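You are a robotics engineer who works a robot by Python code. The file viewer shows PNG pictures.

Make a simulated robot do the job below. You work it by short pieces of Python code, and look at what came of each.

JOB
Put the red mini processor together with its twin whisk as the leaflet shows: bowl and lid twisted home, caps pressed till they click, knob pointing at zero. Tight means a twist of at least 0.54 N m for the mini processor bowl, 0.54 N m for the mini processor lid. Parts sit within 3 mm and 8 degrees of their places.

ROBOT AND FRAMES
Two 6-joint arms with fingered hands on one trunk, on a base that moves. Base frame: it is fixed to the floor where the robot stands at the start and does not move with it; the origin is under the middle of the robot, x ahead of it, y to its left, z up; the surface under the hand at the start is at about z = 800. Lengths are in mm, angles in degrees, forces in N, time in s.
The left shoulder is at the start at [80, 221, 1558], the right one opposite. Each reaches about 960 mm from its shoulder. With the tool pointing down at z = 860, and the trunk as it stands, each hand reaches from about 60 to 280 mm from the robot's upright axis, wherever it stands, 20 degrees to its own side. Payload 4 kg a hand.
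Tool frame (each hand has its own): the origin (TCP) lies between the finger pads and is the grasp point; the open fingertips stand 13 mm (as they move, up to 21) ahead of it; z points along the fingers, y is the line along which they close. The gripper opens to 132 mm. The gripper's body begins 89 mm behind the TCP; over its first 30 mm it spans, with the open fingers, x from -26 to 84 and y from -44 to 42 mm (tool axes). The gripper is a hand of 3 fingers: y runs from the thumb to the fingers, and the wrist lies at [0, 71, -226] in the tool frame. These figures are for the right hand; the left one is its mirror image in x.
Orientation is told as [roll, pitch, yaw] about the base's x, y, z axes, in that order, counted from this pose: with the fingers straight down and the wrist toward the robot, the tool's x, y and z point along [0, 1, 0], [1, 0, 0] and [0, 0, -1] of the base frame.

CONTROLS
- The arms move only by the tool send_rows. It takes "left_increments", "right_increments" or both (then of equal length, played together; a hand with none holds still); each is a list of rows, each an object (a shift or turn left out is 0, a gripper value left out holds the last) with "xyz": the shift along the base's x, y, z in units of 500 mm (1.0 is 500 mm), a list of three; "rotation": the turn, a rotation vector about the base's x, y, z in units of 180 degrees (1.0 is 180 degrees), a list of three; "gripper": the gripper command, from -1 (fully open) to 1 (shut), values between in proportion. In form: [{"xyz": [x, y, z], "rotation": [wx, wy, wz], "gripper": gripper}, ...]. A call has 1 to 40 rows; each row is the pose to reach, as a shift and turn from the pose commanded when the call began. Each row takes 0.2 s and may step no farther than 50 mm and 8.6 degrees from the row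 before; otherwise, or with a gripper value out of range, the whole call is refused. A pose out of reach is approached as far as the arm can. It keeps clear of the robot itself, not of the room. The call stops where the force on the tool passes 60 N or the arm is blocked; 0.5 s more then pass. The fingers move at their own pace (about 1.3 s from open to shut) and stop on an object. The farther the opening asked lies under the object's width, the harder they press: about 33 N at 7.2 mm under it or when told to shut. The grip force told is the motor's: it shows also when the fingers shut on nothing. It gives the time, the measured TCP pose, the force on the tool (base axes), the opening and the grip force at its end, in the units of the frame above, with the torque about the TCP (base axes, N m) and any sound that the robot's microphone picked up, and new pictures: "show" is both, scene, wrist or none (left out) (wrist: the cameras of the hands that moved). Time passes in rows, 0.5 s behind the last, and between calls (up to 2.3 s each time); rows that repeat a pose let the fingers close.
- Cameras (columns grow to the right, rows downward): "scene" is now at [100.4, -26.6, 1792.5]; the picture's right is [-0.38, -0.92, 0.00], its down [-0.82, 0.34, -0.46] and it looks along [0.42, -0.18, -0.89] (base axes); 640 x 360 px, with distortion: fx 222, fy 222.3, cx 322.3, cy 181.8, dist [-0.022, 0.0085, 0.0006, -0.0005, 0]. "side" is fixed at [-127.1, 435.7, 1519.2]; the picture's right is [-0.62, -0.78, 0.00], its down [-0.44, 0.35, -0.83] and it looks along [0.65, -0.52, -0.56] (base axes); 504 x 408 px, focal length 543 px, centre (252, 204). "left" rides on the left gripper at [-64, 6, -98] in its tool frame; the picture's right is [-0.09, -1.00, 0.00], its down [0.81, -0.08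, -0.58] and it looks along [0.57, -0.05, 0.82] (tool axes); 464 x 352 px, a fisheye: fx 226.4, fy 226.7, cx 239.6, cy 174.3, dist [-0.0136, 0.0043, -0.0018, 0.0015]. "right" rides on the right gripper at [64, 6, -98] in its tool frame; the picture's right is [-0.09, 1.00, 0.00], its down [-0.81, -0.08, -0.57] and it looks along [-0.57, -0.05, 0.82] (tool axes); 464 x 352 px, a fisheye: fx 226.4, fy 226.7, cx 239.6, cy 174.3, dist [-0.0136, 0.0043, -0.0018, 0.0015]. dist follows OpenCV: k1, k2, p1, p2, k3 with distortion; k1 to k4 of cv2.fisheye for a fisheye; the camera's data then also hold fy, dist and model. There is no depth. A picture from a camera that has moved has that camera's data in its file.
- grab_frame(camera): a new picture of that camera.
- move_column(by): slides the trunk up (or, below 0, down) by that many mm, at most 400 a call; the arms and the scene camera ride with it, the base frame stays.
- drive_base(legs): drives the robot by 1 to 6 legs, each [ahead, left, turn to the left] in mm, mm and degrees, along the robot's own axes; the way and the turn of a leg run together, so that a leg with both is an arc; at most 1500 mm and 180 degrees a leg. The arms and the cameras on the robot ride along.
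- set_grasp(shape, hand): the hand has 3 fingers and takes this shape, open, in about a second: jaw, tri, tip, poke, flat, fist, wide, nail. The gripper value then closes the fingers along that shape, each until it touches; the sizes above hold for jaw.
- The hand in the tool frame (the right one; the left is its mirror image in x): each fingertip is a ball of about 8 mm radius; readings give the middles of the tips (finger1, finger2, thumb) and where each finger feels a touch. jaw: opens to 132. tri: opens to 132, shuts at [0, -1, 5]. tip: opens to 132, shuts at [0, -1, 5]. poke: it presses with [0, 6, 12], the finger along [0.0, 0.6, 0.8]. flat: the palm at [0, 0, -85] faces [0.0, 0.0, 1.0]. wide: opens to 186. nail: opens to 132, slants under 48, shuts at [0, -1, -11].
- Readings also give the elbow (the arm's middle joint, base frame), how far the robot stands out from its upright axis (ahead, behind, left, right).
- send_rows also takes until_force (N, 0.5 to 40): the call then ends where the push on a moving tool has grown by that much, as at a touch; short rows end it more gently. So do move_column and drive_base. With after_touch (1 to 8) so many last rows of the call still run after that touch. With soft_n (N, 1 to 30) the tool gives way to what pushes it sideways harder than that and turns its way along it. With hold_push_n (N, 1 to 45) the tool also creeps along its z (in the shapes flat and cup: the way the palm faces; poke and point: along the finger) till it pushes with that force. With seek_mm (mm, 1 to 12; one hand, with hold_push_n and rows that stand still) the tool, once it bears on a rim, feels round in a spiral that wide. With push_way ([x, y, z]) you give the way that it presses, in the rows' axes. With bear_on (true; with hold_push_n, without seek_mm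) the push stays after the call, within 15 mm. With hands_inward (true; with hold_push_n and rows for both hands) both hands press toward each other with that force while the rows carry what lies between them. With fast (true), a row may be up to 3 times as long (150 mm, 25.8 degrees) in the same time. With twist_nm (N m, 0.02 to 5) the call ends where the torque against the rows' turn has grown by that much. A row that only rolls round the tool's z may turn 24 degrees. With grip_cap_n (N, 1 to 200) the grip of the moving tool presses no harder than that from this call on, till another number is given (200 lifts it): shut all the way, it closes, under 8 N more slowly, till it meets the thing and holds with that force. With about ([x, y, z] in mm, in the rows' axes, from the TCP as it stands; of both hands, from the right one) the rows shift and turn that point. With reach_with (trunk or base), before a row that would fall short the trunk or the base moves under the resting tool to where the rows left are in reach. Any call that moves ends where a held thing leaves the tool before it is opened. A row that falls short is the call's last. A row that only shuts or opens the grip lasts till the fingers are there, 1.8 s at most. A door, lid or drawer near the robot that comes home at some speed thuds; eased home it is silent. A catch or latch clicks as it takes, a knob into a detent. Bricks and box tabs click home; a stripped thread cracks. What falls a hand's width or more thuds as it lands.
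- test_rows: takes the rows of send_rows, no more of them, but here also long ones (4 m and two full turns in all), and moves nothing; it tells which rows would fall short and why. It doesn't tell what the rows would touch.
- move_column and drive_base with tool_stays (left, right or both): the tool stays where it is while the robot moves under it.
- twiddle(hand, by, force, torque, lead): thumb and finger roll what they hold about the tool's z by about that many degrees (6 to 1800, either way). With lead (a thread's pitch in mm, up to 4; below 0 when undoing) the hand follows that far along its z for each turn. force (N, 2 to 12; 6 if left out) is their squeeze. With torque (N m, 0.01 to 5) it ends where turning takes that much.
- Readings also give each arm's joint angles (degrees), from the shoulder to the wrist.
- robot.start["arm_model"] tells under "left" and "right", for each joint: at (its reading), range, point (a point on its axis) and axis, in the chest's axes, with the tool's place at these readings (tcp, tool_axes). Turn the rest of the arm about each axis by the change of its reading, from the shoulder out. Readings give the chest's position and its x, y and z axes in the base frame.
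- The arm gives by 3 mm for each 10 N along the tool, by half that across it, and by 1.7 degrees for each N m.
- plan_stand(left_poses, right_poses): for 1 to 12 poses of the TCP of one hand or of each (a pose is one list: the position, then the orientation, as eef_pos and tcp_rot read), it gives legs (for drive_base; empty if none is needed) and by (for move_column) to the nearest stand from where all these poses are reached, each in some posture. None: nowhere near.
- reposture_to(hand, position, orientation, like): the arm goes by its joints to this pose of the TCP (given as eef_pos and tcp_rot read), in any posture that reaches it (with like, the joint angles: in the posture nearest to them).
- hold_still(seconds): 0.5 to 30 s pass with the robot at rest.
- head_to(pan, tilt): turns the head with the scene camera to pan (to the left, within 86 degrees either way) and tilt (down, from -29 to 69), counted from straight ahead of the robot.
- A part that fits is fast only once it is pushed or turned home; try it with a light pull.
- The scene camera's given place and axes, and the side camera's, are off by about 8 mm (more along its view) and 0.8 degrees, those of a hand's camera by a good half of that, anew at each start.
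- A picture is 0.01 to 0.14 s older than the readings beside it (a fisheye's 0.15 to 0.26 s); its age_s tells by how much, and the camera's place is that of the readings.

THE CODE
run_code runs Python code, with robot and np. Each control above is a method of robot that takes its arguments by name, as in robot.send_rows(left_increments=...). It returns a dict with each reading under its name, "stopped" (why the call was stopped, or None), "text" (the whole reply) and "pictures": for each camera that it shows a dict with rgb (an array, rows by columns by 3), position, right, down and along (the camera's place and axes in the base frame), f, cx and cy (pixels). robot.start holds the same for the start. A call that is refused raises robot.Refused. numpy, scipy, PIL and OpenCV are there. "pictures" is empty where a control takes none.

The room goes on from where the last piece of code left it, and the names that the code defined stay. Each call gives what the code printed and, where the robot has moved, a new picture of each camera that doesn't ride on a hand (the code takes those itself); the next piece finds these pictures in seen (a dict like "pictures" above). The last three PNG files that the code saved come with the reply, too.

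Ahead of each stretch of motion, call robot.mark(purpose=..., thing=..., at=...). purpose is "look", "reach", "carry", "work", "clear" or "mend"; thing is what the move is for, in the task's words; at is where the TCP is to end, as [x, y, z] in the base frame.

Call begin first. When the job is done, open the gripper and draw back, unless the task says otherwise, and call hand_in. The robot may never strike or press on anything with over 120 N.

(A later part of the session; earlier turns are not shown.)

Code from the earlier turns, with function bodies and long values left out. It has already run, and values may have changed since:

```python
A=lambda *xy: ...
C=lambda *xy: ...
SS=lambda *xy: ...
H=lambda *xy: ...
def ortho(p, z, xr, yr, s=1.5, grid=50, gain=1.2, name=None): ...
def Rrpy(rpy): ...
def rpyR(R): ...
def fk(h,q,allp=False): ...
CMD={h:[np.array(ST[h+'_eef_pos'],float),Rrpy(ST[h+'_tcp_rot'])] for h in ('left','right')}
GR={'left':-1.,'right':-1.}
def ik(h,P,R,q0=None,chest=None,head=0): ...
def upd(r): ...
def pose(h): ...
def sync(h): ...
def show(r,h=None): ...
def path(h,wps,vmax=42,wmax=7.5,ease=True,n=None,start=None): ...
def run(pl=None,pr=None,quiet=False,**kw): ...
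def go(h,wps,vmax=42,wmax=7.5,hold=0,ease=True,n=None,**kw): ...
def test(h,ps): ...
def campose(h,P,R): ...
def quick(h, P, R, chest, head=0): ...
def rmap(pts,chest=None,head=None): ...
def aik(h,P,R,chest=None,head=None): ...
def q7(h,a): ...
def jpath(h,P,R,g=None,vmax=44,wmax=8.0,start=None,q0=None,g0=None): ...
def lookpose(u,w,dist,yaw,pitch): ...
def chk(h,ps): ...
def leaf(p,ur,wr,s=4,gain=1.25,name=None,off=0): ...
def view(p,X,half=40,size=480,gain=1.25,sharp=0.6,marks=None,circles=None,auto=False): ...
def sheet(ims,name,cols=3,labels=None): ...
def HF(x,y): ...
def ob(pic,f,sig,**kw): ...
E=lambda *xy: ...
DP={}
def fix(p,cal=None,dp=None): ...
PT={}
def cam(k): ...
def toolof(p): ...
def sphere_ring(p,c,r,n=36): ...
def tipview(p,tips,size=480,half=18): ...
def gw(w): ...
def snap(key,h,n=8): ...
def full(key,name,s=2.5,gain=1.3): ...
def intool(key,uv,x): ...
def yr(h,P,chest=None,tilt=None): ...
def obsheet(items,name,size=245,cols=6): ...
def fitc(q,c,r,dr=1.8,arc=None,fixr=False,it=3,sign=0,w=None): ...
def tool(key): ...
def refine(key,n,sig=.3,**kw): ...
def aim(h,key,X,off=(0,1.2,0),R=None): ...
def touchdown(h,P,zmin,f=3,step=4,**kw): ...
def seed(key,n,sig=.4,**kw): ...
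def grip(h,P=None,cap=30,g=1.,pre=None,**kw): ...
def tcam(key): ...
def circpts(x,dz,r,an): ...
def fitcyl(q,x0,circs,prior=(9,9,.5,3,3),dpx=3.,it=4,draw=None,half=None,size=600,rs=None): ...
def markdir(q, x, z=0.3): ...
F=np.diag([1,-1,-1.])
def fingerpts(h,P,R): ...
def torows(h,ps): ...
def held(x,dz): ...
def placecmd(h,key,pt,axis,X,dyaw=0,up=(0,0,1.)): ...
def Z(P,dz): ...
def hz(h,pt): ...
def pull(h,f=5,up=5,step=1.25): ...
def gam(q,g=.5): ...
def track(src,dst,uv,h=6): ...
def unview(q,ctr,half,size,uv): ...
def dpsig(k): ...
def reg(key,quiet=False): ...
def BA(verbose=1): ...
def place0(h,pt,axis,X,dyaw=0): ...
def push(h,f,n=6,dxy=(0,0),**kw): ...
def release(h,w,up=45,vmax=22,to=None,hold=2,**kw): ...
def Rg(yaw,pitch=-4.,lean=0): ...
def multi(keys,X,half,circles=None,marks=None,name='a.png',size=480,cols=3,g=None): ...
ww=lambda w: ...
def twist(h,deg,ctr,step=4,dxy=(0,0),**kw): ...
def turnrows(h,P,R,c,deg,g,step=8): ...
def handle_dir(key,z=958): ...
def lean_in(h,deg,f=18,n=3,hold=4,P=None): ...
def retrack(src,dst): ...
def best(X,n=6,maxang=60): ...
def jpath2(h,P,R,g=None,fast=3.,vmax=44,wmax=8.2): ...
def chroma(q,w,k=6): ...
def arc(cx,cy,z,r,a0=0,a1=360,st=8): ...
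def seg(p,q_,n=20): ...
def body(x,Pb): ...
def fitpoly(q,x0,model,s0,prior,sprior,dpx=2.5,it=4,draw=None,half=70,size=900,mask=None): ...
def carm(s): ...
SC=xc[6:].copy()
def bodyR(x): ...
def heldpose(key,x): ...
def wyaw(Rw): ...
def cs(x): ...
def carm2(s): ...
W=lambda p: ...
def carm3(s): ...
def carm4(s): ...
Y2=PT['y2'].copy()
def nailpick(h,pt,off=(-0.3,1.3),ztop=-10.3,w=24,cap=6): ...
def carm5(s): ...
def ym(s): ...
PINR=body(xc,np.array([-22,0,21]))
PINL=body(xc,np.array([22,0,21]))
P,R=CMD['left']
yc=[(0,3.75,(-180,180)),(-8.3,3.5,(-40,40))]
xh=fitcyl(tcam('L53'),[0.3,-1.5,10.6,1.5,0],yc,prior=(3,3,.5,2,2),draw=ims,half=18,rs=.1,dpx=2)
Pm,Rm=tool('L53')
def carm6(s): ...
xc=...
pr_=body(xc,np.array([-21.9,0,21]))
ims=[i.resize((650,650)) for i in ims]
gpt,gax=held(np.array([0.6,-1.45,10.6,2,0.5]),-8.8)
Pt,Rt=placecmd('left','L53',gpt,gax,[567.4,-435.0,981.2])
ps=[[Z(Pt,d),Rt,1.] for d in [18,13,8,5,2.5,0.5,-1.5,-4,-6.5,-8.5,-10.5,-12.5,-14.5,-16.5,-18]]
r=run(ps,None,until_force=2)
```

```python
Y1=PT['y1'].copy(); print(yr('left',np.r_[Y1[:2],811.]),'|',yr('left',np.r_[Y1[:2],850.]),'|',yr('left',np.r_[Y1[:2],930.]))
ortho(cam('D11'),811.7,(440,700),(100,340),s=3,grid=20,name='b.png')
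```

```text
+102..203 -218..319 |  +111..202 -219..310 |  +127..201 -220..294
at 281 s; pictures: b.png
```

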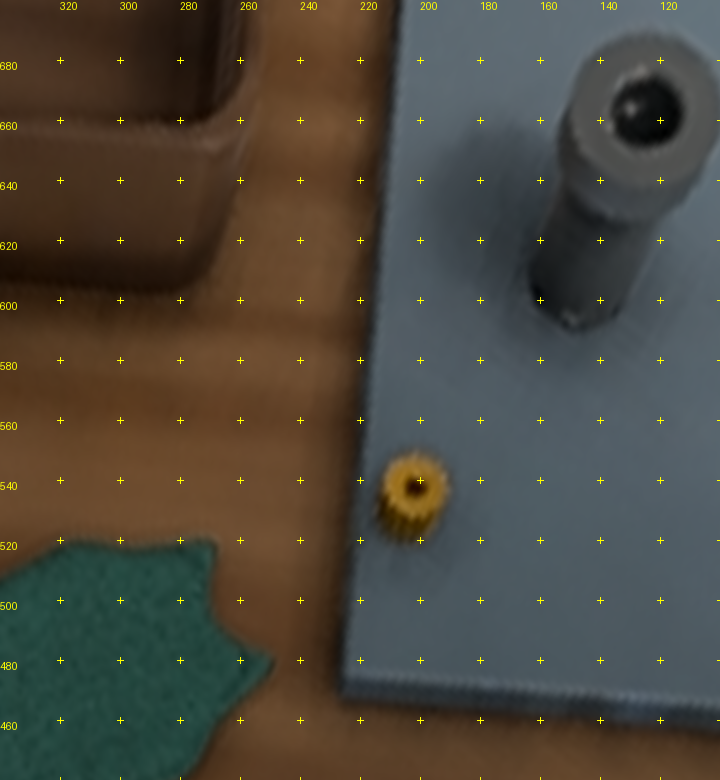

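```python
P,R=CMD['left']; g=gw(20)
ps=[[Z(P,.3),R,g],[Z(P,1),R,g],[Z(P,3),R,g],[Z(P,10),R,g],[Z(P,24),R,g]]; GR['left']=g
Ry=Rg(222,1.2); Py=np.array([Y1[0],Y1[1],830.])
ps+=path('left',[(P+[0,15,50],R,None),(np.array([565,-150,1015.]),Rg(195,0),gw(27)),(np.array([537,170,930.]),Rg(222,1),None),(Z(Py,45),Ry,None),(Py,Ry,None)],vmax=42,start=(ps[-1][0],R)); ps+=[ps[-1]]*2
assert chk('left',ps)
robot.mark(purpose='reach',thing='second yellow gear',at=Z(Py,-19).tolist())
r=run(ps,None)
snap('L55','left'); full('L55','a.png'); ims=[]
Pm,Rm=tool('L55'); x0=F@Rm.T@(np.r_[Y1[:2],820.7]-Pm); print(x0)
x=fitcyl(tcam('L55'),[*x0,-1.1,0],[(0,3.75,(-180,180))],prior=(3,3,.5,.3,.3),draw=ims,half=20,rs=.2,dpx=2.5)
snap('S16','scene'); ims.append(view(cam('S16'),[570,-412,950],85,600,auto=True)); sheet(ims,'c.png')
```

```text
left reach margin 147 bend max 102 roll 139..166
t=287.8 stop=None
 left pos [526.9, 204.4, 828.6] rot [-0.2, 1.4, -138.1] F [0.2, -0.1, -1.0] T [0.0, 0.03, 0.03] w 25.2 g 0.1 q [32.4, -5.0, 0.0, 108.1, -10.3, -62.8, -165.0]
  left_mean force: [0.07, -0.2, -0.21]
  right_mean force: [0.09, -0.1, 0.01]
  left joints allow a turn about the tool's z of: [0.0, -90.0]
L55 tcp [526.6 204.3 828.4] read-cam [0.6 0.3 0.4] tcp-cmd [-2.9 -0.  -1.6]
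[ 1.98649973  2.00281592 -7.72194311]
fit [ 3.18  1.64 -7.69 -1.12 -0.01] dr [0.06] sd [0.3  0.08 0.5  0.3  0.3 ] cost/n 0.05
at 288 s; pictures: scene, side, a.png, c.png
```

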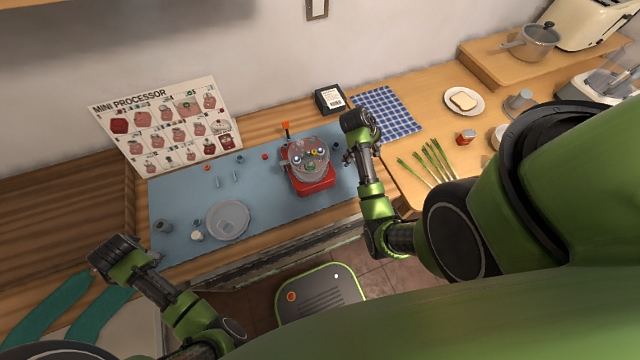

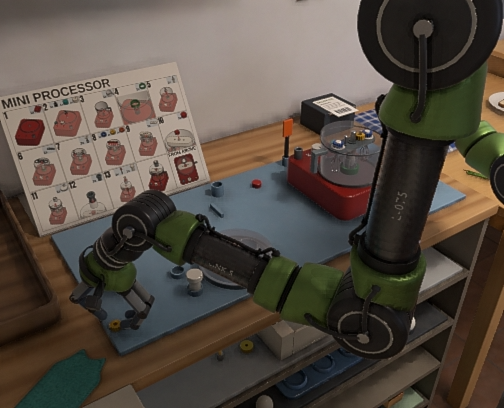

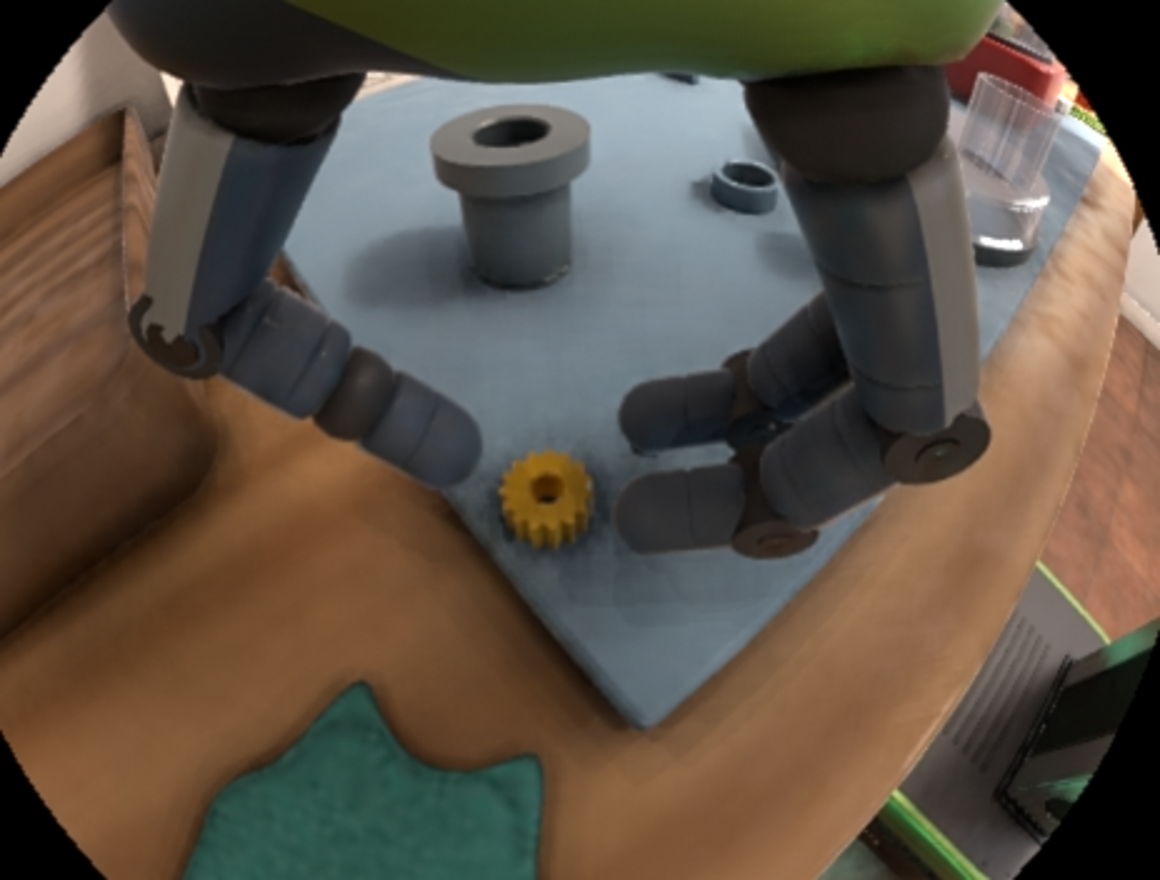

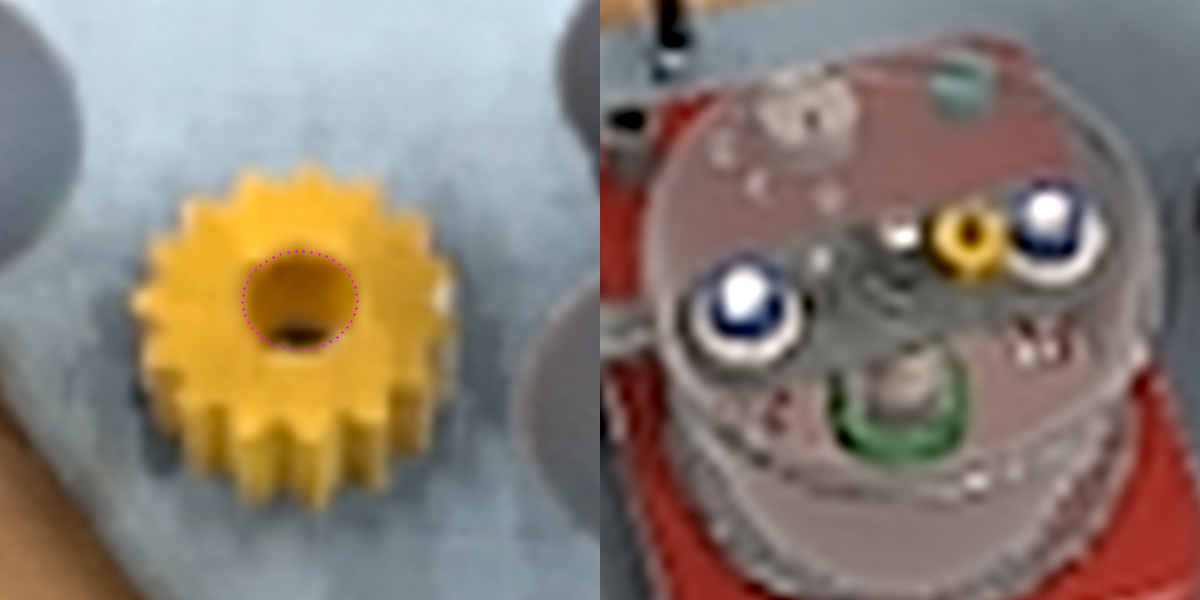

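```python
r=nailpick('left',[2.7,-1.9,7.7],off=(0.2,0.3),w=22)
assert 8<r['left_width']<16 and all(t is not None for t in r['left_touch'])
PINL=body(xc,np.array([22.2,0,21])); print(PINL)
P,R=CMD['left']; Rt=Rg(176,-2); gpt=np.array([0.5,1.3,-1.8])
Pt=np.array([PINL[0],PINL[1],1008.])-Rt@gpt+[0,0,1]
ps=[[Z(P,d),R,1.] for d in [3,9,18,32]]
ps+=path('left',[(Z(P,100)+[5,-25,0],Rg(221,0),None),(np.array([560,-100,1005.]),Rg(198,-1),None),(np.array([572,-290,1026.]),Rg(182,-2),None),(Pt+[1,20,12],Rt,None),(Pt,Rt,None)],vmax=36,start=(ps[-1][0],R)); ps+=[ps[-1]]*2
assert chk('left',ps)
robot.mark(purpose='carry',thing='second yellow gear',at=[Pt[0],Pt[1],966])
r=run(ps,None); print(r['left_fingertips'])
snap('L56','left'); full('L56','a.png'); view(tcam('L56'),[0,-2,0],30,800,auto=True).save('c.png')
```

```text
t=290.5 stop=stopped in row 11 (left hand): the force on the tool changed by as much as was asked; the commanded pose now lies on the row's line, as far along as the tool got
 left pos [532.7, 205.0, 809.9] rot [-0.2, 1.4, -138.1] F [-0.6, 0.2, -0.3] T [0.03, 0.01, -0.01] w 22.5 g 0.1 q [32.1, -4.5, 0.0, 104.5, -10.8, -60.0, -164.0]
  left joints allow a turn about the tool's z of: [0.0, -100.0]
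  stopped in row 11 (left hand): the force on the tool changed by as much as was asked; the commanded pose now lies on the row's line, as far along as the tool got
t=291.9 stop=None
 left pos [532.2, 204.5, 809.8] rot [-0.2, 1.4, -138.1] F [0.9, -0.5, 2.1] T [-0.05, 0.02, 0.03] w 10.4 g 5.0 q [32.1, -4.5, 0.0, 104.6, -10.8, -60.0, -164.0]
  left_mean force: [0.17, 0.08, 1.51]
  left_touch: [[-7.7, 9.5, -6.7], [6.3, 8.6, -8.5], [0.3, -6.3, -11.2]]
  right_mean force: [-0.19, -0.32, -0.18]
  left joints allow a turn about the tool's z of: [0.0, -100.0]
[[-12.5, 14.7, -11.6], [12.6, 13.0, -10.9], [-0.2, -14.1, -11.8]]
[ 572.57824762 -391.38815723  980.82943505]
left reach margin 187 bend max 102 roll 145..165
t=298.0 stop=None
 left pos [573.0, -391.0, 1006.9] rot [0.3, -2.1, 176.2] F [-0.1, 0.2, -0.2] T [-0.01, -0.02, 0.01] w 9.7 g 5.7 q [-43.1, 27.1, 0.0, 97.4, -24.9, -94.2, -145.0]
  left_mean force: [0.02, -0.13, -0.11]
  left_touch: [[-7.2, 9.7, -6.9], [5.5, 7.7, -7.5], [-0.3, -7.2, -10.5]]
  right_mean force: [0.13, 0.22, 0.24]
  left joints allow a turn about the tool's z of: [30.0, -40.0]
[[-12.3, 14.1, -11.3], [12.3, 12.0, -10.4], [-0.8, -14.3, -10.7]]
L56 tcp [ 572.8 -390.8 1006.2] read-cam [ 0.3 -0.3  1.4] tcp-cmd [-1.   0.1 -0.9]
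at 298 s; pictures: scene, side, a.png, c.png
```

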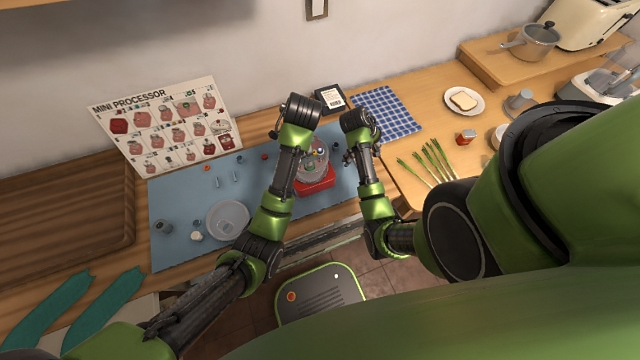

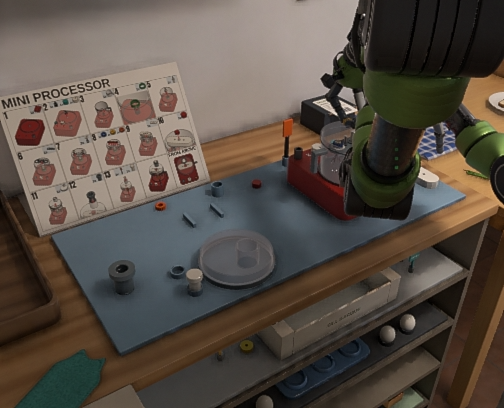

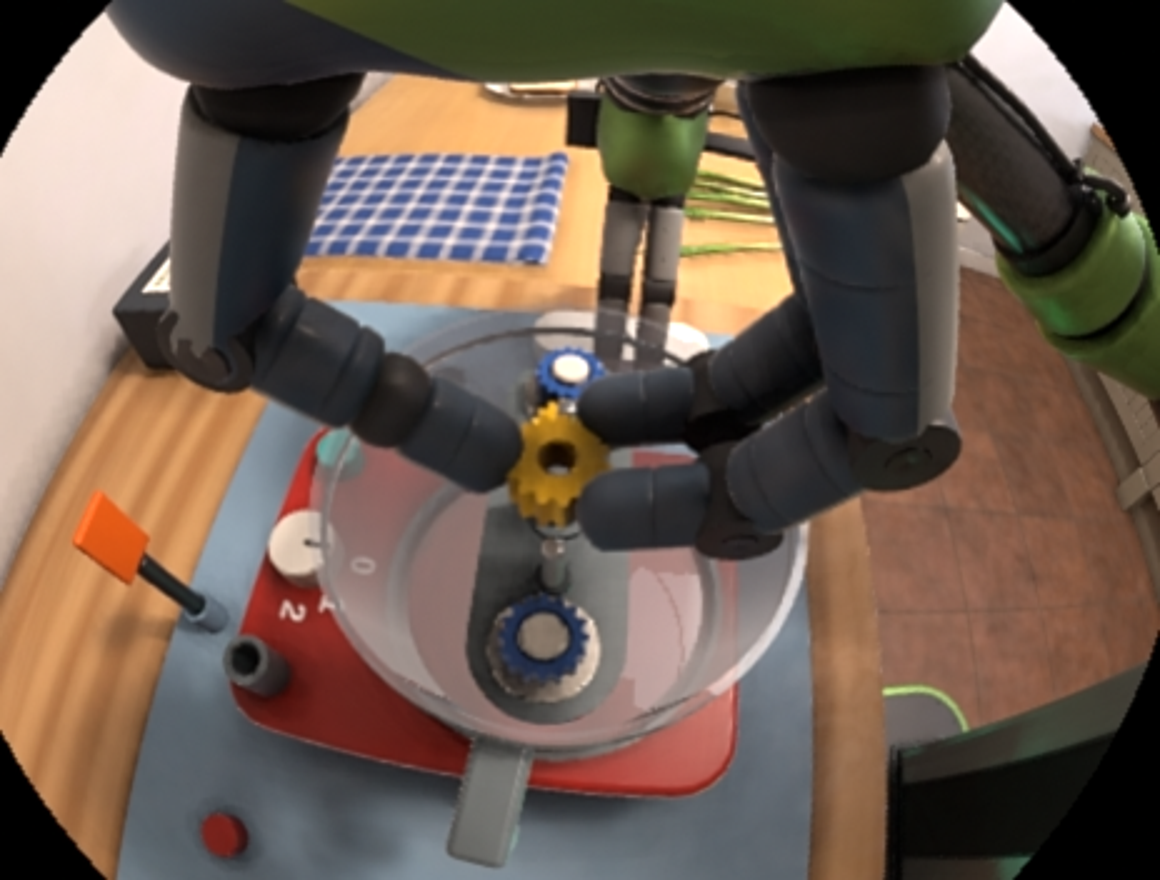

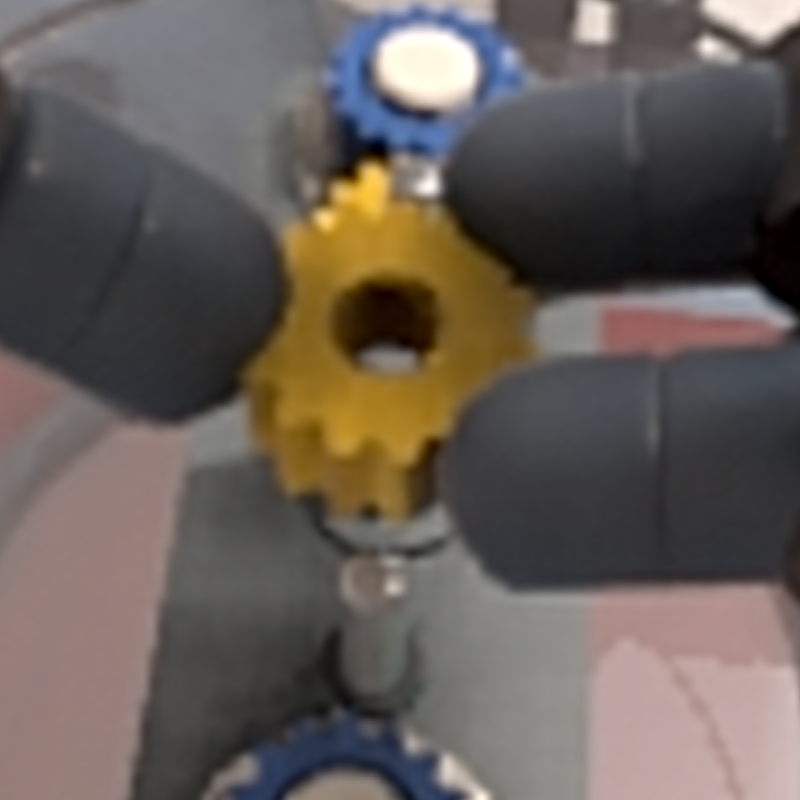

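```python
ob('L56',HF,.5,sock=(246,660),d0=(363,566),tealP=(337,452),red=(221,832),d2=(292,611))
reg('L56')
def vray(q,X,half,size,u,v):
    X=np.array(X,float); d=X-q['position']; D=np.linalg.norm(d); d/=D; r=np.cross(d,[0,0,1.]); r/=np.linalg.norm(r); dn=np.cross(d,r)
    return X+(u-size/2)*2*half/size*r+(v-size/2)*2*half/size*dn
def vz(q,X,half,size,u,v,z):
    Y=vray(q,X,half,size,u,v); d=Y-q['position']; return q['position']+d*(z-q['position'][2])/d[2]
Pm,Rm=tool('L56'); q=tcam('L56')
gt=vz(q,[0,-2,0],30,800,388,322,10.0); print('gear top',gt)
Y=W(F@vray(q,[0,-2,0],30,800,375,582)); o=cam('L56')['position']; pin=o+(Y-o)*(980.8-o[2])/(Y-o)[2]; print('pin',pin,PINL)
gpt,gax=held(np.array([*gt,-0.3,0.3]),-8.8); print(W(gpt).round(1))
tgt=0.7*pin+0.3*PINL
Pt,Rt=placecmd('left','L56',gpt,gax,tgt); print(Pt,rpyR(Rt),CMD['left'][0])
assert np.linalg.norm(pin-PINL)<2
ps=[[Z(Pt,d),Rt,1.] for d in [22,17,12,8,5,2.5,0.5,-1.5,-4,-6.5,-8.5,-10.5,-12.5,-14.5,-16]]
r=run(ps,None,until_force=2); print(hz('left',gpt))
snap('L57','left'); view(tcam('L57'),[0,-2,0],35,800,auto=True).save('c.png')
```

```text
L56 dp [-0.18 -0.78  1.15 -0.06 -0.01 -0.01] {'sock': (0.2, 0.4), 'd0': (0.1, -0.1), 'tealP': (-0.0, 1.4), 'red': (-0.1, -0.6), 'd2': (-0.2, -0.3)}
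gear top [ 0.26769387 -1.13363708 10.        ]
pin [ 571.82901923 -388.86893353  980.8       ] [ 572.57824762 -391.38815723  980.82943505]
[ 571.5 -391.9 1008.7]
[ 574.43607127 -388.73116917  979.34268883] [ -0.08661769   0.35842072 176.00124106] [ 573.84650305 -390.97562134 1007.15572717]
Traceback (most recent call last):
  File "code151", line 14, in <module>
    assert np.linalg.norm(pin-PINL)<2
           ^^^^^^^^^^^^^^^^^^^^^^^^^^
AssertionError
at 298 s; pictures: none, as the robot has not moved
```

```python
ims=[]
def carm7(s):
    w,L,hx,hr,br,cr,bz,pz,px=s
    return [seg([5,w,0],[40,w,0]),seg([15,-w,0],[40,-w,0]),arc(hx,0,2.2,15.1,-100,100),arc(hx,0,15,5.9,0,360,12),arc(-hx,0,15,5.9,0,360,12),arc(px,0,pz,2.8,0,360,20),arc(L-w,0,0,w,-90,90)]
xc7=fitpoly(cam('L56'),[569.7,-412.6,960.5,0,0,83.6],carm7,SC,[3,3,1,3,3,3],[.05]*7+[.5,.3],draw=ims,size=950,half=70,dpx=3.5,it=6)
print(body(xc7,np.array([xc7[14],0,xc7[13]])))
snap('S17','scene')
ims.append(view(cam('L56'),[572,-385,970],30,950,auto=True,circles=[(*PINL,2.9),(*(PINL-[0,0,19]),4.6)]))
sheet(ims,'c.png')
```

```text
fit [ 570.43 -410.43  961.69    0.21    1.46   86.59] shape [21.59 62.45 43.53 11.91  9.72  6.63  2.2  20.9  22.29] sd [0.1  0.19 0.33 0.29 0.34 0.15] cost/n 0.10
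[ 572.2892077  -388.25373419  982.62923053]
at 298 s; pictures: c.png
```

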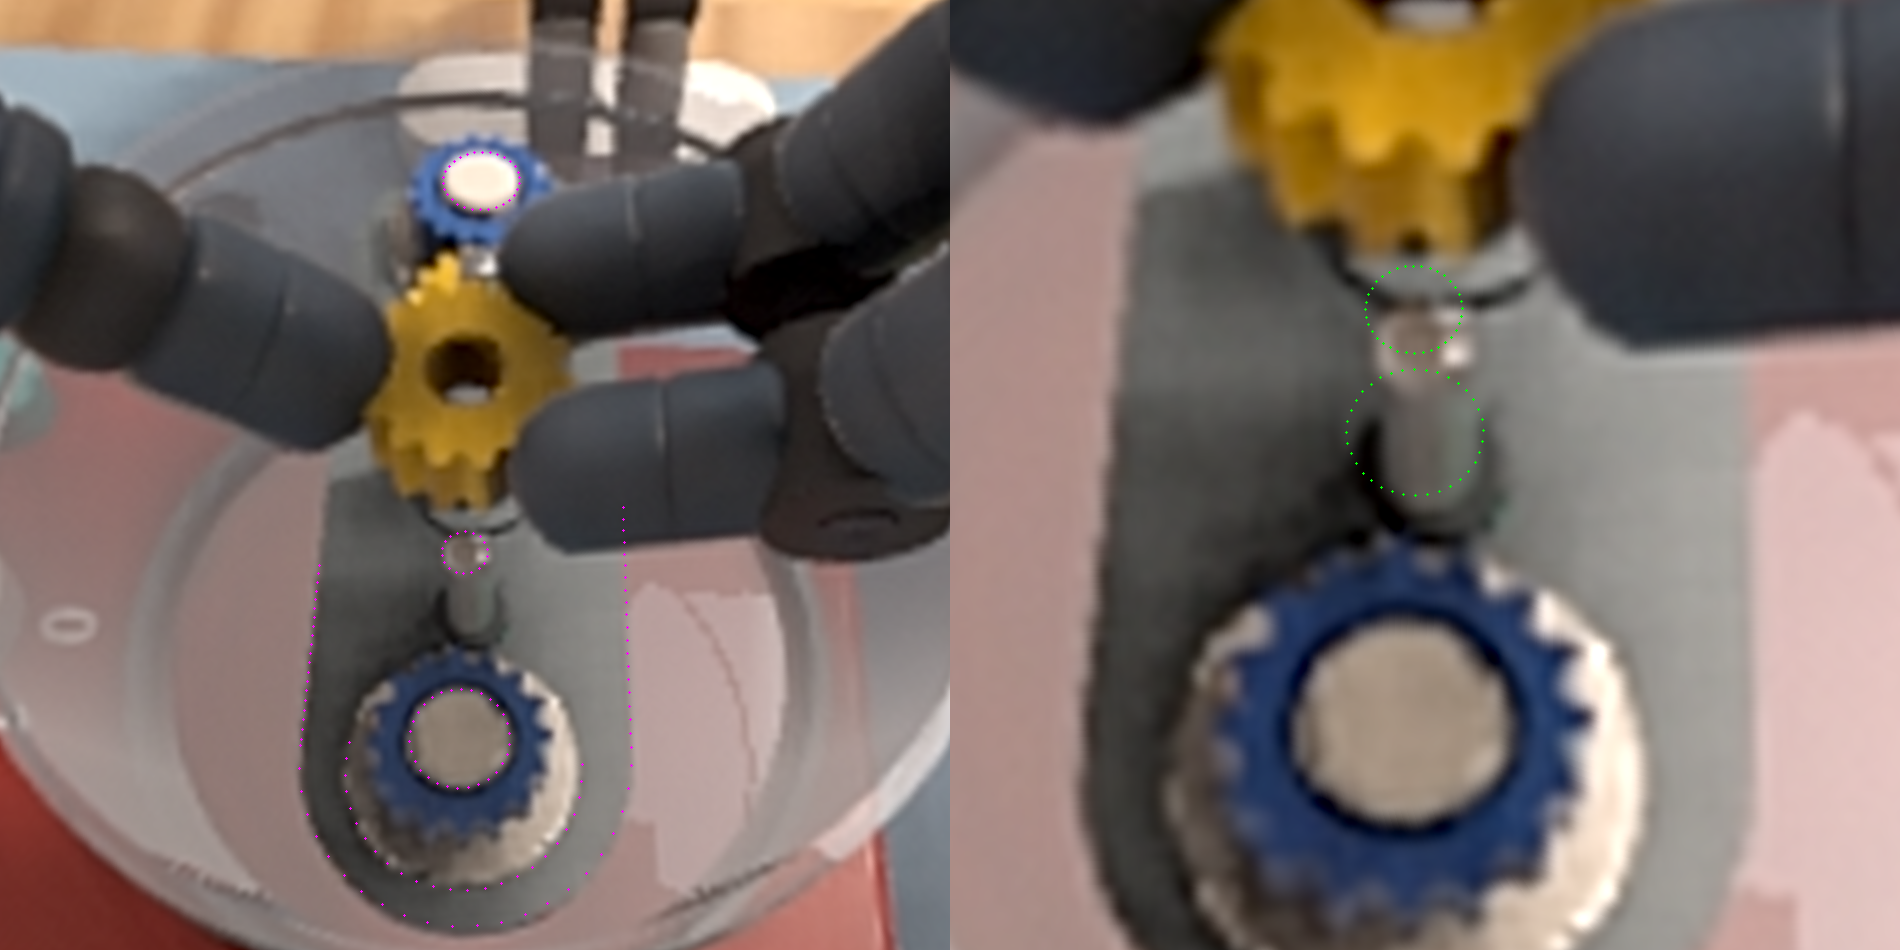

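```python
tgt=np.array([572.15,-388.5,982.0])
Pt,Rt=placecmd('left','L56',gpt,gax,tgt); print(Pt,rpyR(Rt),CMD['left'][0])
ps=[[Z(Pt,d),Rt,1.] for d in [22,17,12,8,5,2.5,0.5,-1.5,-4,-6.5,-8.5,-10.5,-12.5,-14.5,-15.5]]
r=run(ps,None,until_force=2); print(hz('left',gpt))
snap('L57','left'); view(tcam('L57'),[0,-2,0],35,800,auto=True).save('c.png')
```

```text
[ 574.53228352 -387.60646854  980.53385832] [ -0.08661769   0.35842072 176.00124106] [ 573.84650305 -390.97562134 1007.15572717]
t=301.3 stop=None
 left pos [574.0, -386.1, 965.3] rot [0.2, 0.4, 176.3] F [0.2, 0.7, 0.2] T [0.04, 0.04, 0.0] w 10.5 g 5.7 q [-43.5, 23.0, 0.0, 95.9, -26.7, -87.6, -142.4]
  left_touch: [[-7.9, 8.9, -6.7], [5.8, 7.9, -9.0], [-0.4, -6.5, -11.7]]
  left joints allow a turn about the tool's z of: [30.0, -50.0]
[ 572.8 -386.2  966.5]
L57 tcp [ 573.7 -386.4  965. ] read-cam [0.5 0.6 0.7] tcp-cmd [-0.8  1.2 -0.1]
at 301 s; pictures: scene, side, c.png
```

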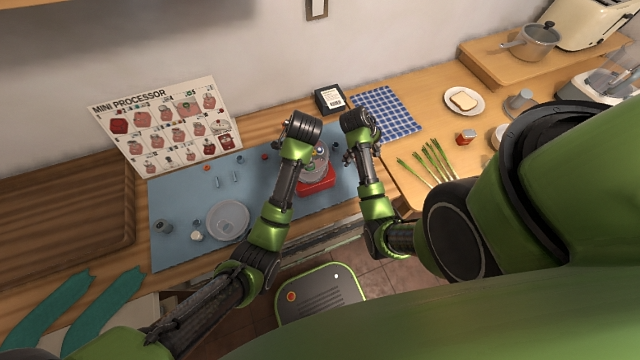

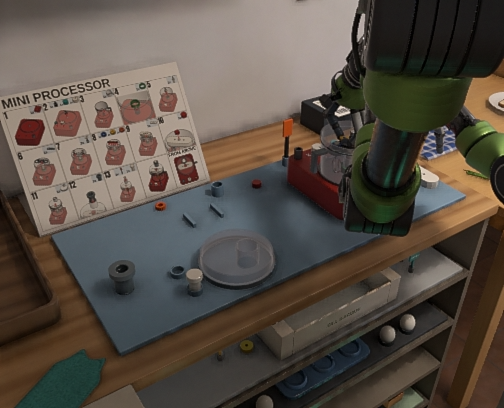

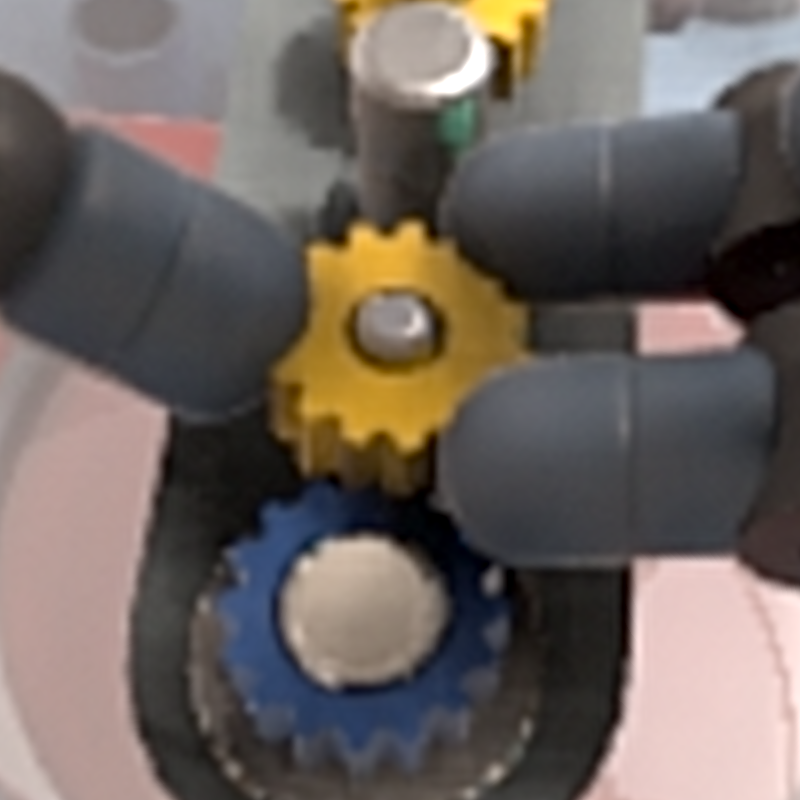

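```python
full('L57','a.png'); snap('S18','scene'); snap('R61','right'); snap('D16','side')
ims=[]
def carm8(s):
    w,L,hx,hr,br,cr,bz,pz,px=s
    return [seg([22,w,0],[40,w,0]),seg([-20,w,0],[0,w,0]),seg([-20,-w,0],[-8,-w,0]),arc(hx,0,2.2,15.1,-80,80),arc(hx,0,15,5.9,0,360,12),arc(-hx,0,15,5.9,0,360,12),arc(px,0,pz,2.8,0,360,20),arc(-px,0,pz,2.8,0,360,20),arc(L-w,0,0,w,-90,90)]
DP['L57']=DP['L56']
for t0 in (0,-8):
    xc8=fitpoly(cam('L57'),[570.4,-410.4,960.5,t0,0,86.6],carm8,SC,[3,3,2,8,4,3],[.05]*9,draw=ims,size=950,half=70,dpx=5,it=7)
sheet(ims,'c.png')
```

```text
R61 tcp [ 528.1 -622.2  871.7] read-cam [-0.9  0.8 -0.1] tcp-cmd [ 0.5 -0.7 -0.3]
fit [ 570.24 -409.21  961.66   -4.11    1.31   85.98] shape [21.57 62.45 43.53 11.91  9.72  6.63  2.2  20.98 22.29] sd [0.06 0.14 0.18 0.2  0.25 0.09] cost/n 0.12
fit [ 570.24 -409.21  961.66   -4.11    1.31   85.98] shape [21.58 62.45 43.53 11.91  9.72  6.63  2.2  20.98 22.29] sd [0.06 0.14 0.18 0.2  0.25 0.09] cost/n 0.12
at 301 s; pictures: a.png, c.png
```

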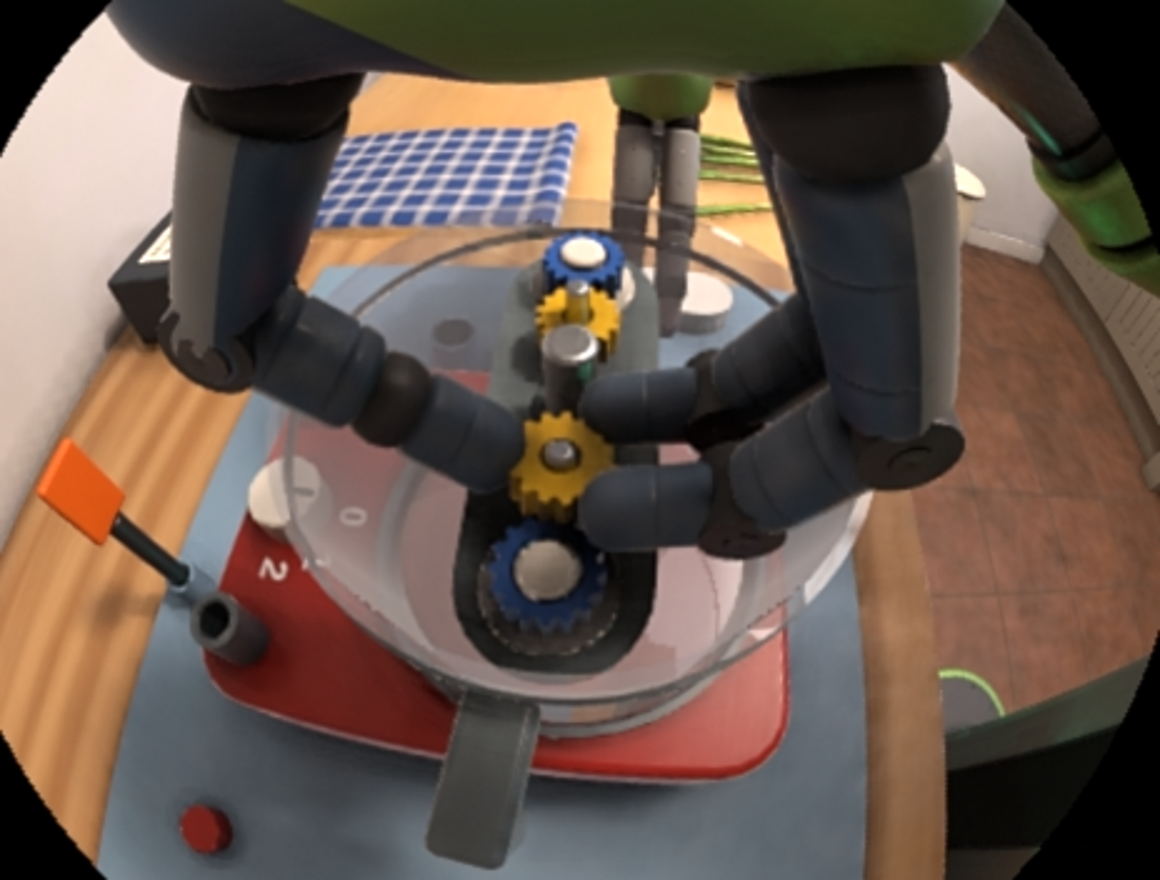

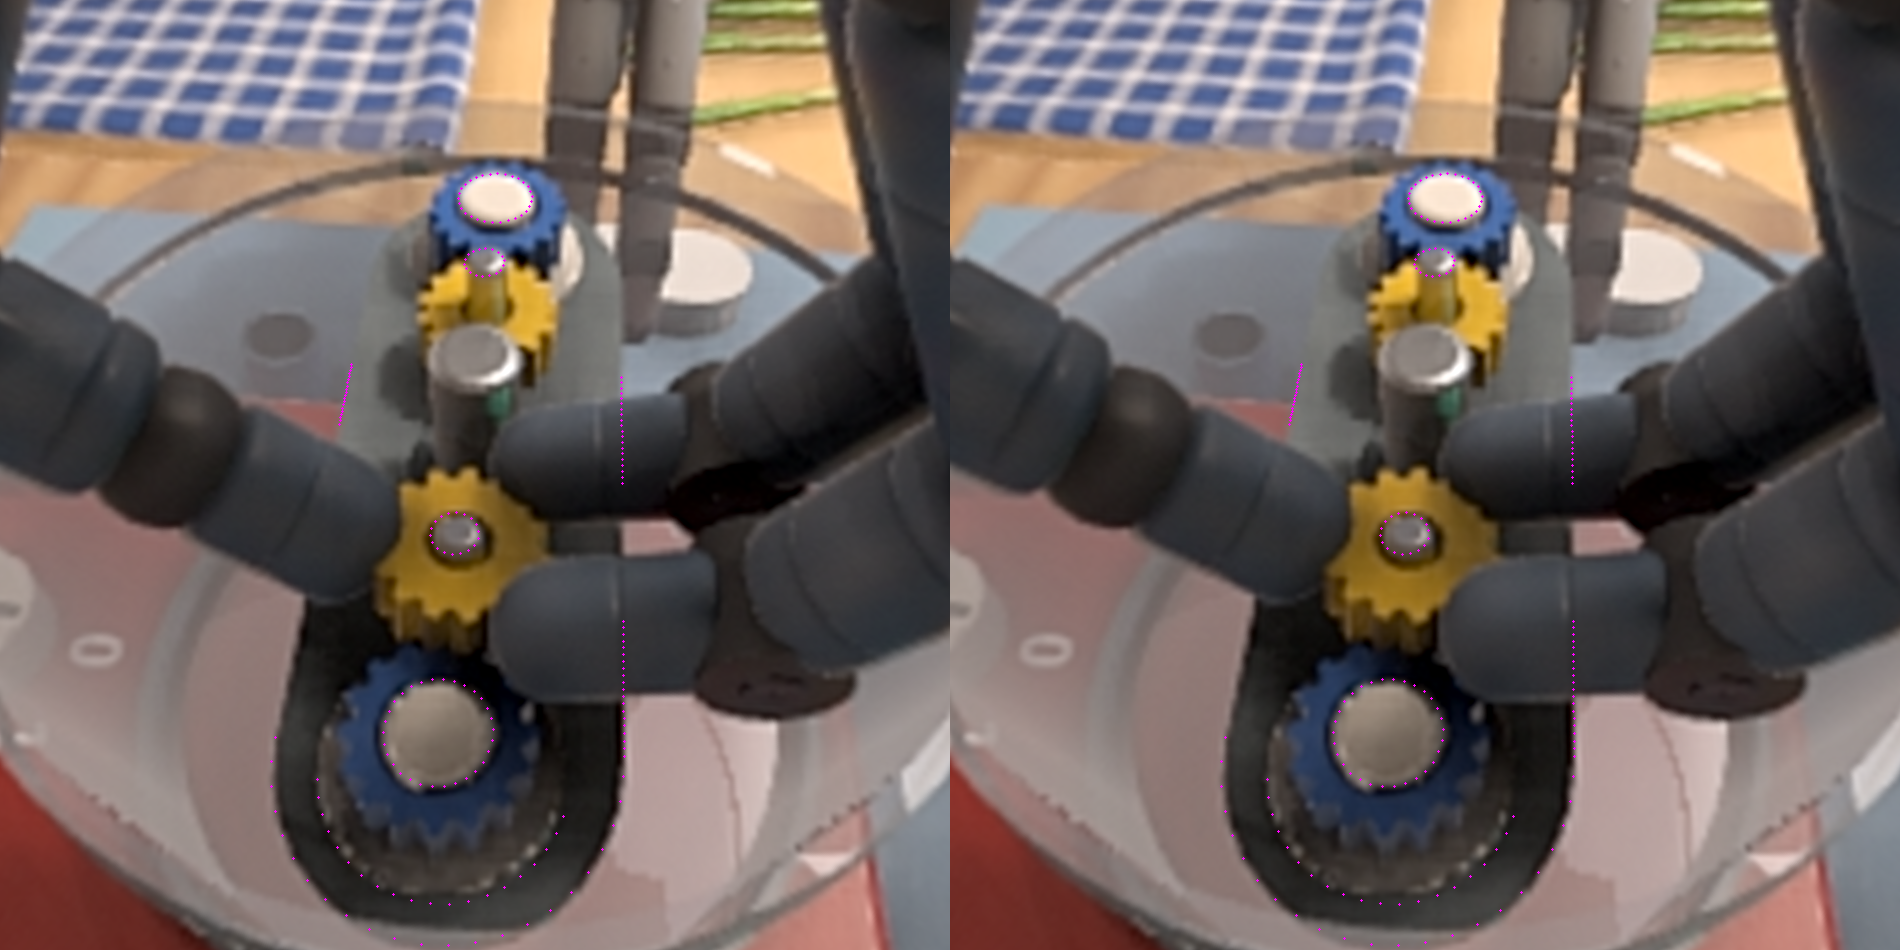

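```python
P,R=CMD['left']; g=gw(20)
ps=[[Z(P,1),R,g],[Z(P,2.5),R,g],[Z(P,5),R,g],[Z(P,12),R,g],[Z(P,25),R,g]]; GR['left']=g
OG=PT['org'].copy(); print(yr('left',np.r_[OG[:2],811.]))
Ry=Rg(212,1.2); Py=np.array([OG[0],OG[1],830.])
ps+=path('left',[(P+[6,12,50],R,None),(np.array([690,-200,1000.]),Rg(195,0),gw(27)),(np.array([785,-60,905.]),Rg(210,1),None),(Z(Py,35),Ry,None),(Py,Ry,None)],vmax=40,start=(ps[-1][0],R)); ps+=[ps[-1]]*2
assert chk('left',ps)
robot.mark(purpose='reach',thing='orange gear',at=Z(Py,-19).tolist())
r=run(ps,None)
snap('L58','left'); full('L58','a.png'); ims=[]
Pm,Rm=tool('L58'); x0=F@Rm.T@(np.r_[OG[:2],820.7]-Pm); print(x0)
x=fitcyl(tcam('L58'),[*x0,-1.1,0],[(0,6.4,(-180,180))],prior=(3,3,.5,.3,.3),draw=ims,half=20,rs=.4,dpx=3)
snap('S19','scene'); ims.append(view(cam('S19'),[570,-412,950],85,600,auto=True)); sheet(ims,'c.png')
```

```text
+99..170 -184..256
left reach margin 58 bend max 94 roll 133..148
t=306.4 stop=None
 left pos [799.4, -43.4, 828.8] rot [0.3, 1.2, -147.9] F [1.0, -0.4, 0.2] T [-0.01, -0.01, -0.04] w 26.0 g 0.0 q [-2.9, 31.8, 0.0, 58.6, -28.7, -59.4, -132.7]
  left_mean force: [-0.23, -0.11, 0.1]
  right_mean force: [-0.06, -0.23, -0.15]
  left joints allow a turn about the tool's z of: [30.0, -50.0]
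L58 tcp [798.8 -43.3 829.2] read-cam [ 1.2 -0.3 -0.7] tcp-cmd [ 1.7  0.4 -0.8]
[-0.58679837 -1.8000667  -8.42502494]
fit [-0.03 -0.45 -8.42 -1.09 -0.02] dr [-0.03] sd [0.29 0.08 0.5  0.3  0.3 ] cost/n 0.12
at 306 s; pictures: scene, side, a.png, c.png
```

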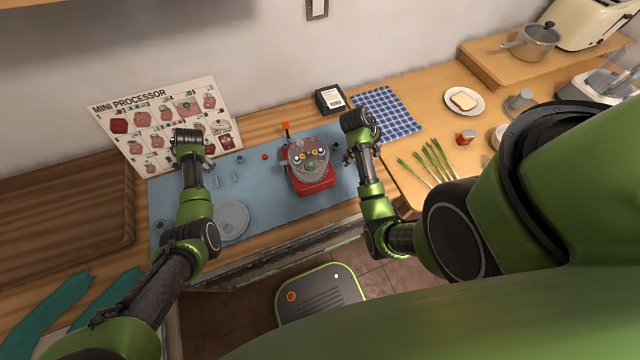

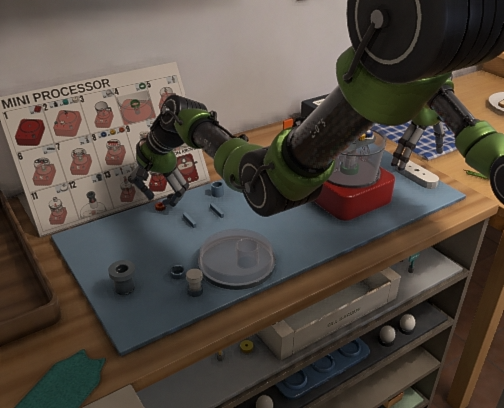

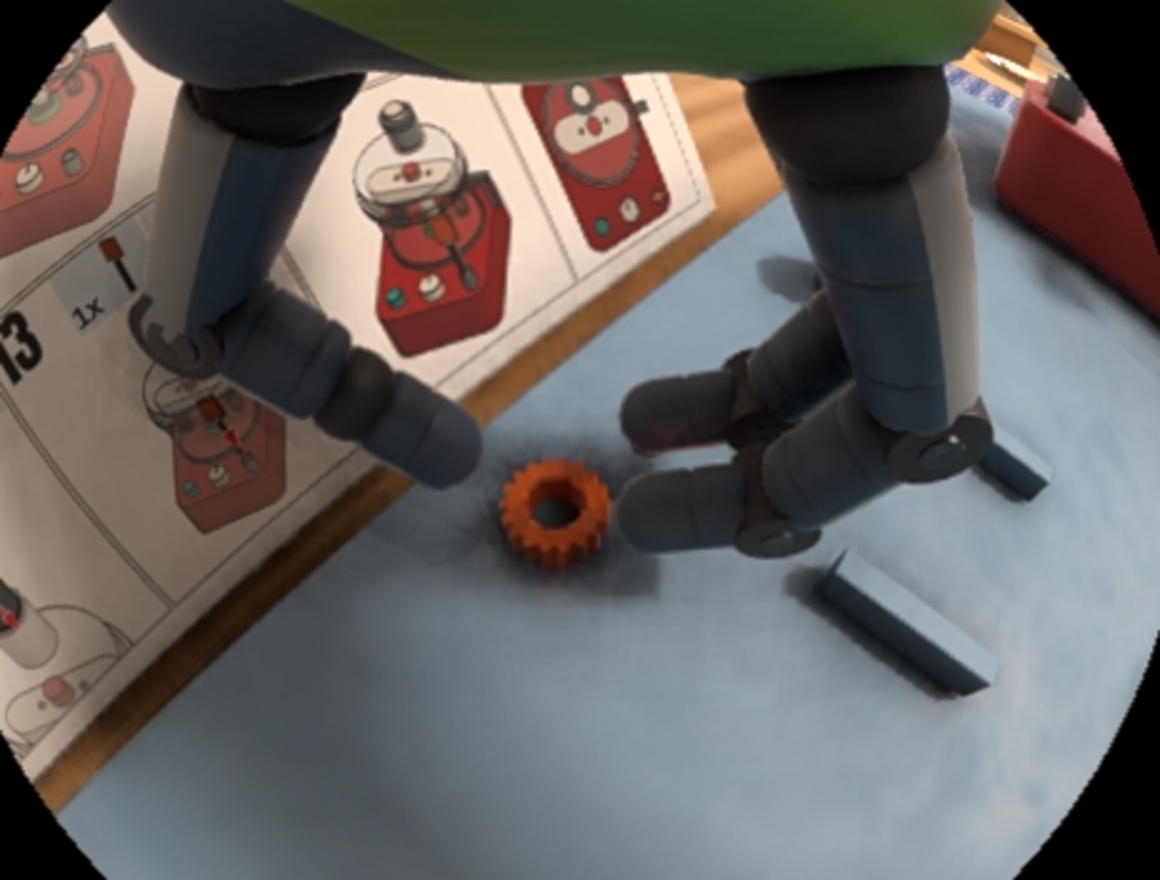

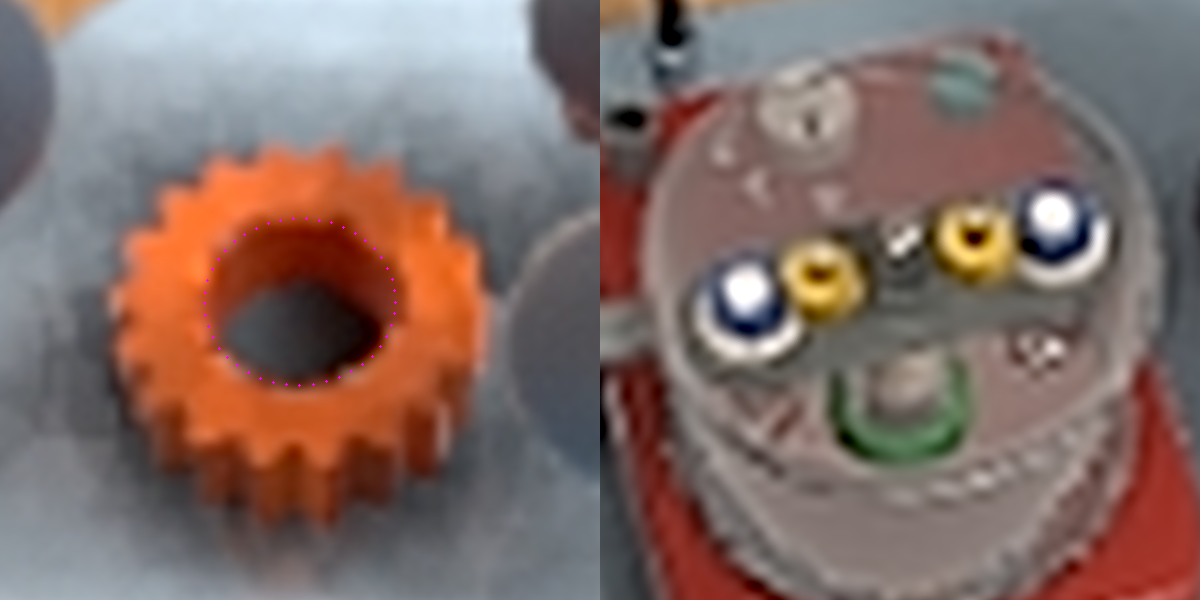

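```python
r=nailpick('left',[-0.2,0.4,8.4],off=(0.2,1.2),w=27)
assert 10<r['left_width']<20 and all(t is not None for t in r['left_touch'])
P,R=CMD['left']; Rt=Rg(175.5,-1); gpt=np.array([0.3,1.3,-1.8])
Pt=np.array([570.2,-411.2,1016.])-Rt@gpt+[0,0,1]
ps=[[Z(P,d),R,1.] for d in [3,9,18,32]]
ps+=path('left',[(Z(P,95)+[-25,-30,0],Rg(208,0),None),(np.array([660,-260,1020.]),Rg(188,-1),None),(Pt+[10,20,10],Rt,None),(Pt,Rt,None)],vmax=34,start=(ps[-1][0],R)); ps+=[ps[-1]]*2
assert chk('left',ps)
robot.mark(purpose='carry',thing='orange gear',at=[Pt[0],Pt[1],968])
r=run(ps,None); print(r['left_fingertips'])
snap('L59','left'); full('L59','a.png'); view(tcam('L59'),[0,-2,0],30,800,auto=True).save('c.png')
```

```text
t=309.1 stop=stopped in row 11 (left hand): the force on the tool changed by as much as was asked; the commanded pose now lies on the row's line, as far along as the tool got
 left pos [797.7, -42.7, 809.4] rot [0.3, 1.2, -147.9] F [-0.7, 0.5, -0.4] T [-0.01, 0.03, 0.02] w 27.0 g 0.0 q [-2.9, 32.2, 0.0, 54.8, -29.7, -56.3, -130.8]
  left joints allow a turn about the tool's z of: [30.0, -50.0]
  stopped in row 11 (left hand): the force on the tool changed by as much as was asked; the commanded pose now lies on the row's line, as far along as the tool got
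t=311.1 stop=None
 left pos [797.8, -42.7, 809.1] rot [0.3, 1.2, -147.9] F [-0.4, -1.2, 1.5] T [0.01, -0.02, -0.04] w 15.1 g 6.3 q [-2.8, 32.3, 0.0, 54.5, -29.7, -56.2, -130.7]
  left_mean force: [-0.62, -0.54, 1.74]
  left_touch: [[-7.8, 9.9, -6.8], [7.0, 10.7, -5.8], [0.6, -8.8, -11.8]]
  right_mean force: [-0.7, 0.19, 0.24]
  left joints allow a turn about the tool's z of: [30.0, -50.0]
[[-11.7, 14.6, -11.0], [12.3, 15.3, -11.9], [0.6, -16.2, -13.1]]
left reach margin 50 bend max 95 roll 131..150
t=315.8 stop=None
 left pos [573.1, -410.9, 1014.9] rot [-0.3, -1.3, 175.7] F [0.2, -0.2, 0.1] T [-0.01, 0.02, -0.01] w 14.7 g 5.8 q [-45.1, 29.6, 0.0, 94.7, -26.5, -94.3, -144.4]
  left_mean force: [-0.36, -0.53, 0.03]
  left_touch: [[-7.8, 8.8, -7.3], [6.9, 9.7, -8.3], [-0.4, -8.3, -12.0]]
  right_mean force: [-0.3, -0.08, -0.32]
  left joints allow a turn about the tool's z of: [30.0, -40.0]
[[-11.7, 14.6, -11.0], [12.3, 15.3, -11.9], [-0.2, -16.5, -12.0]]
L59 tcp [ 572.6 -411.1 1015. ] read-cam [ 1.   0.3 -0.2] tcp-cmd [ 1.1 -0.1 -0.2]
at 316 s; pictures: scene, side, a.png, c.png
```

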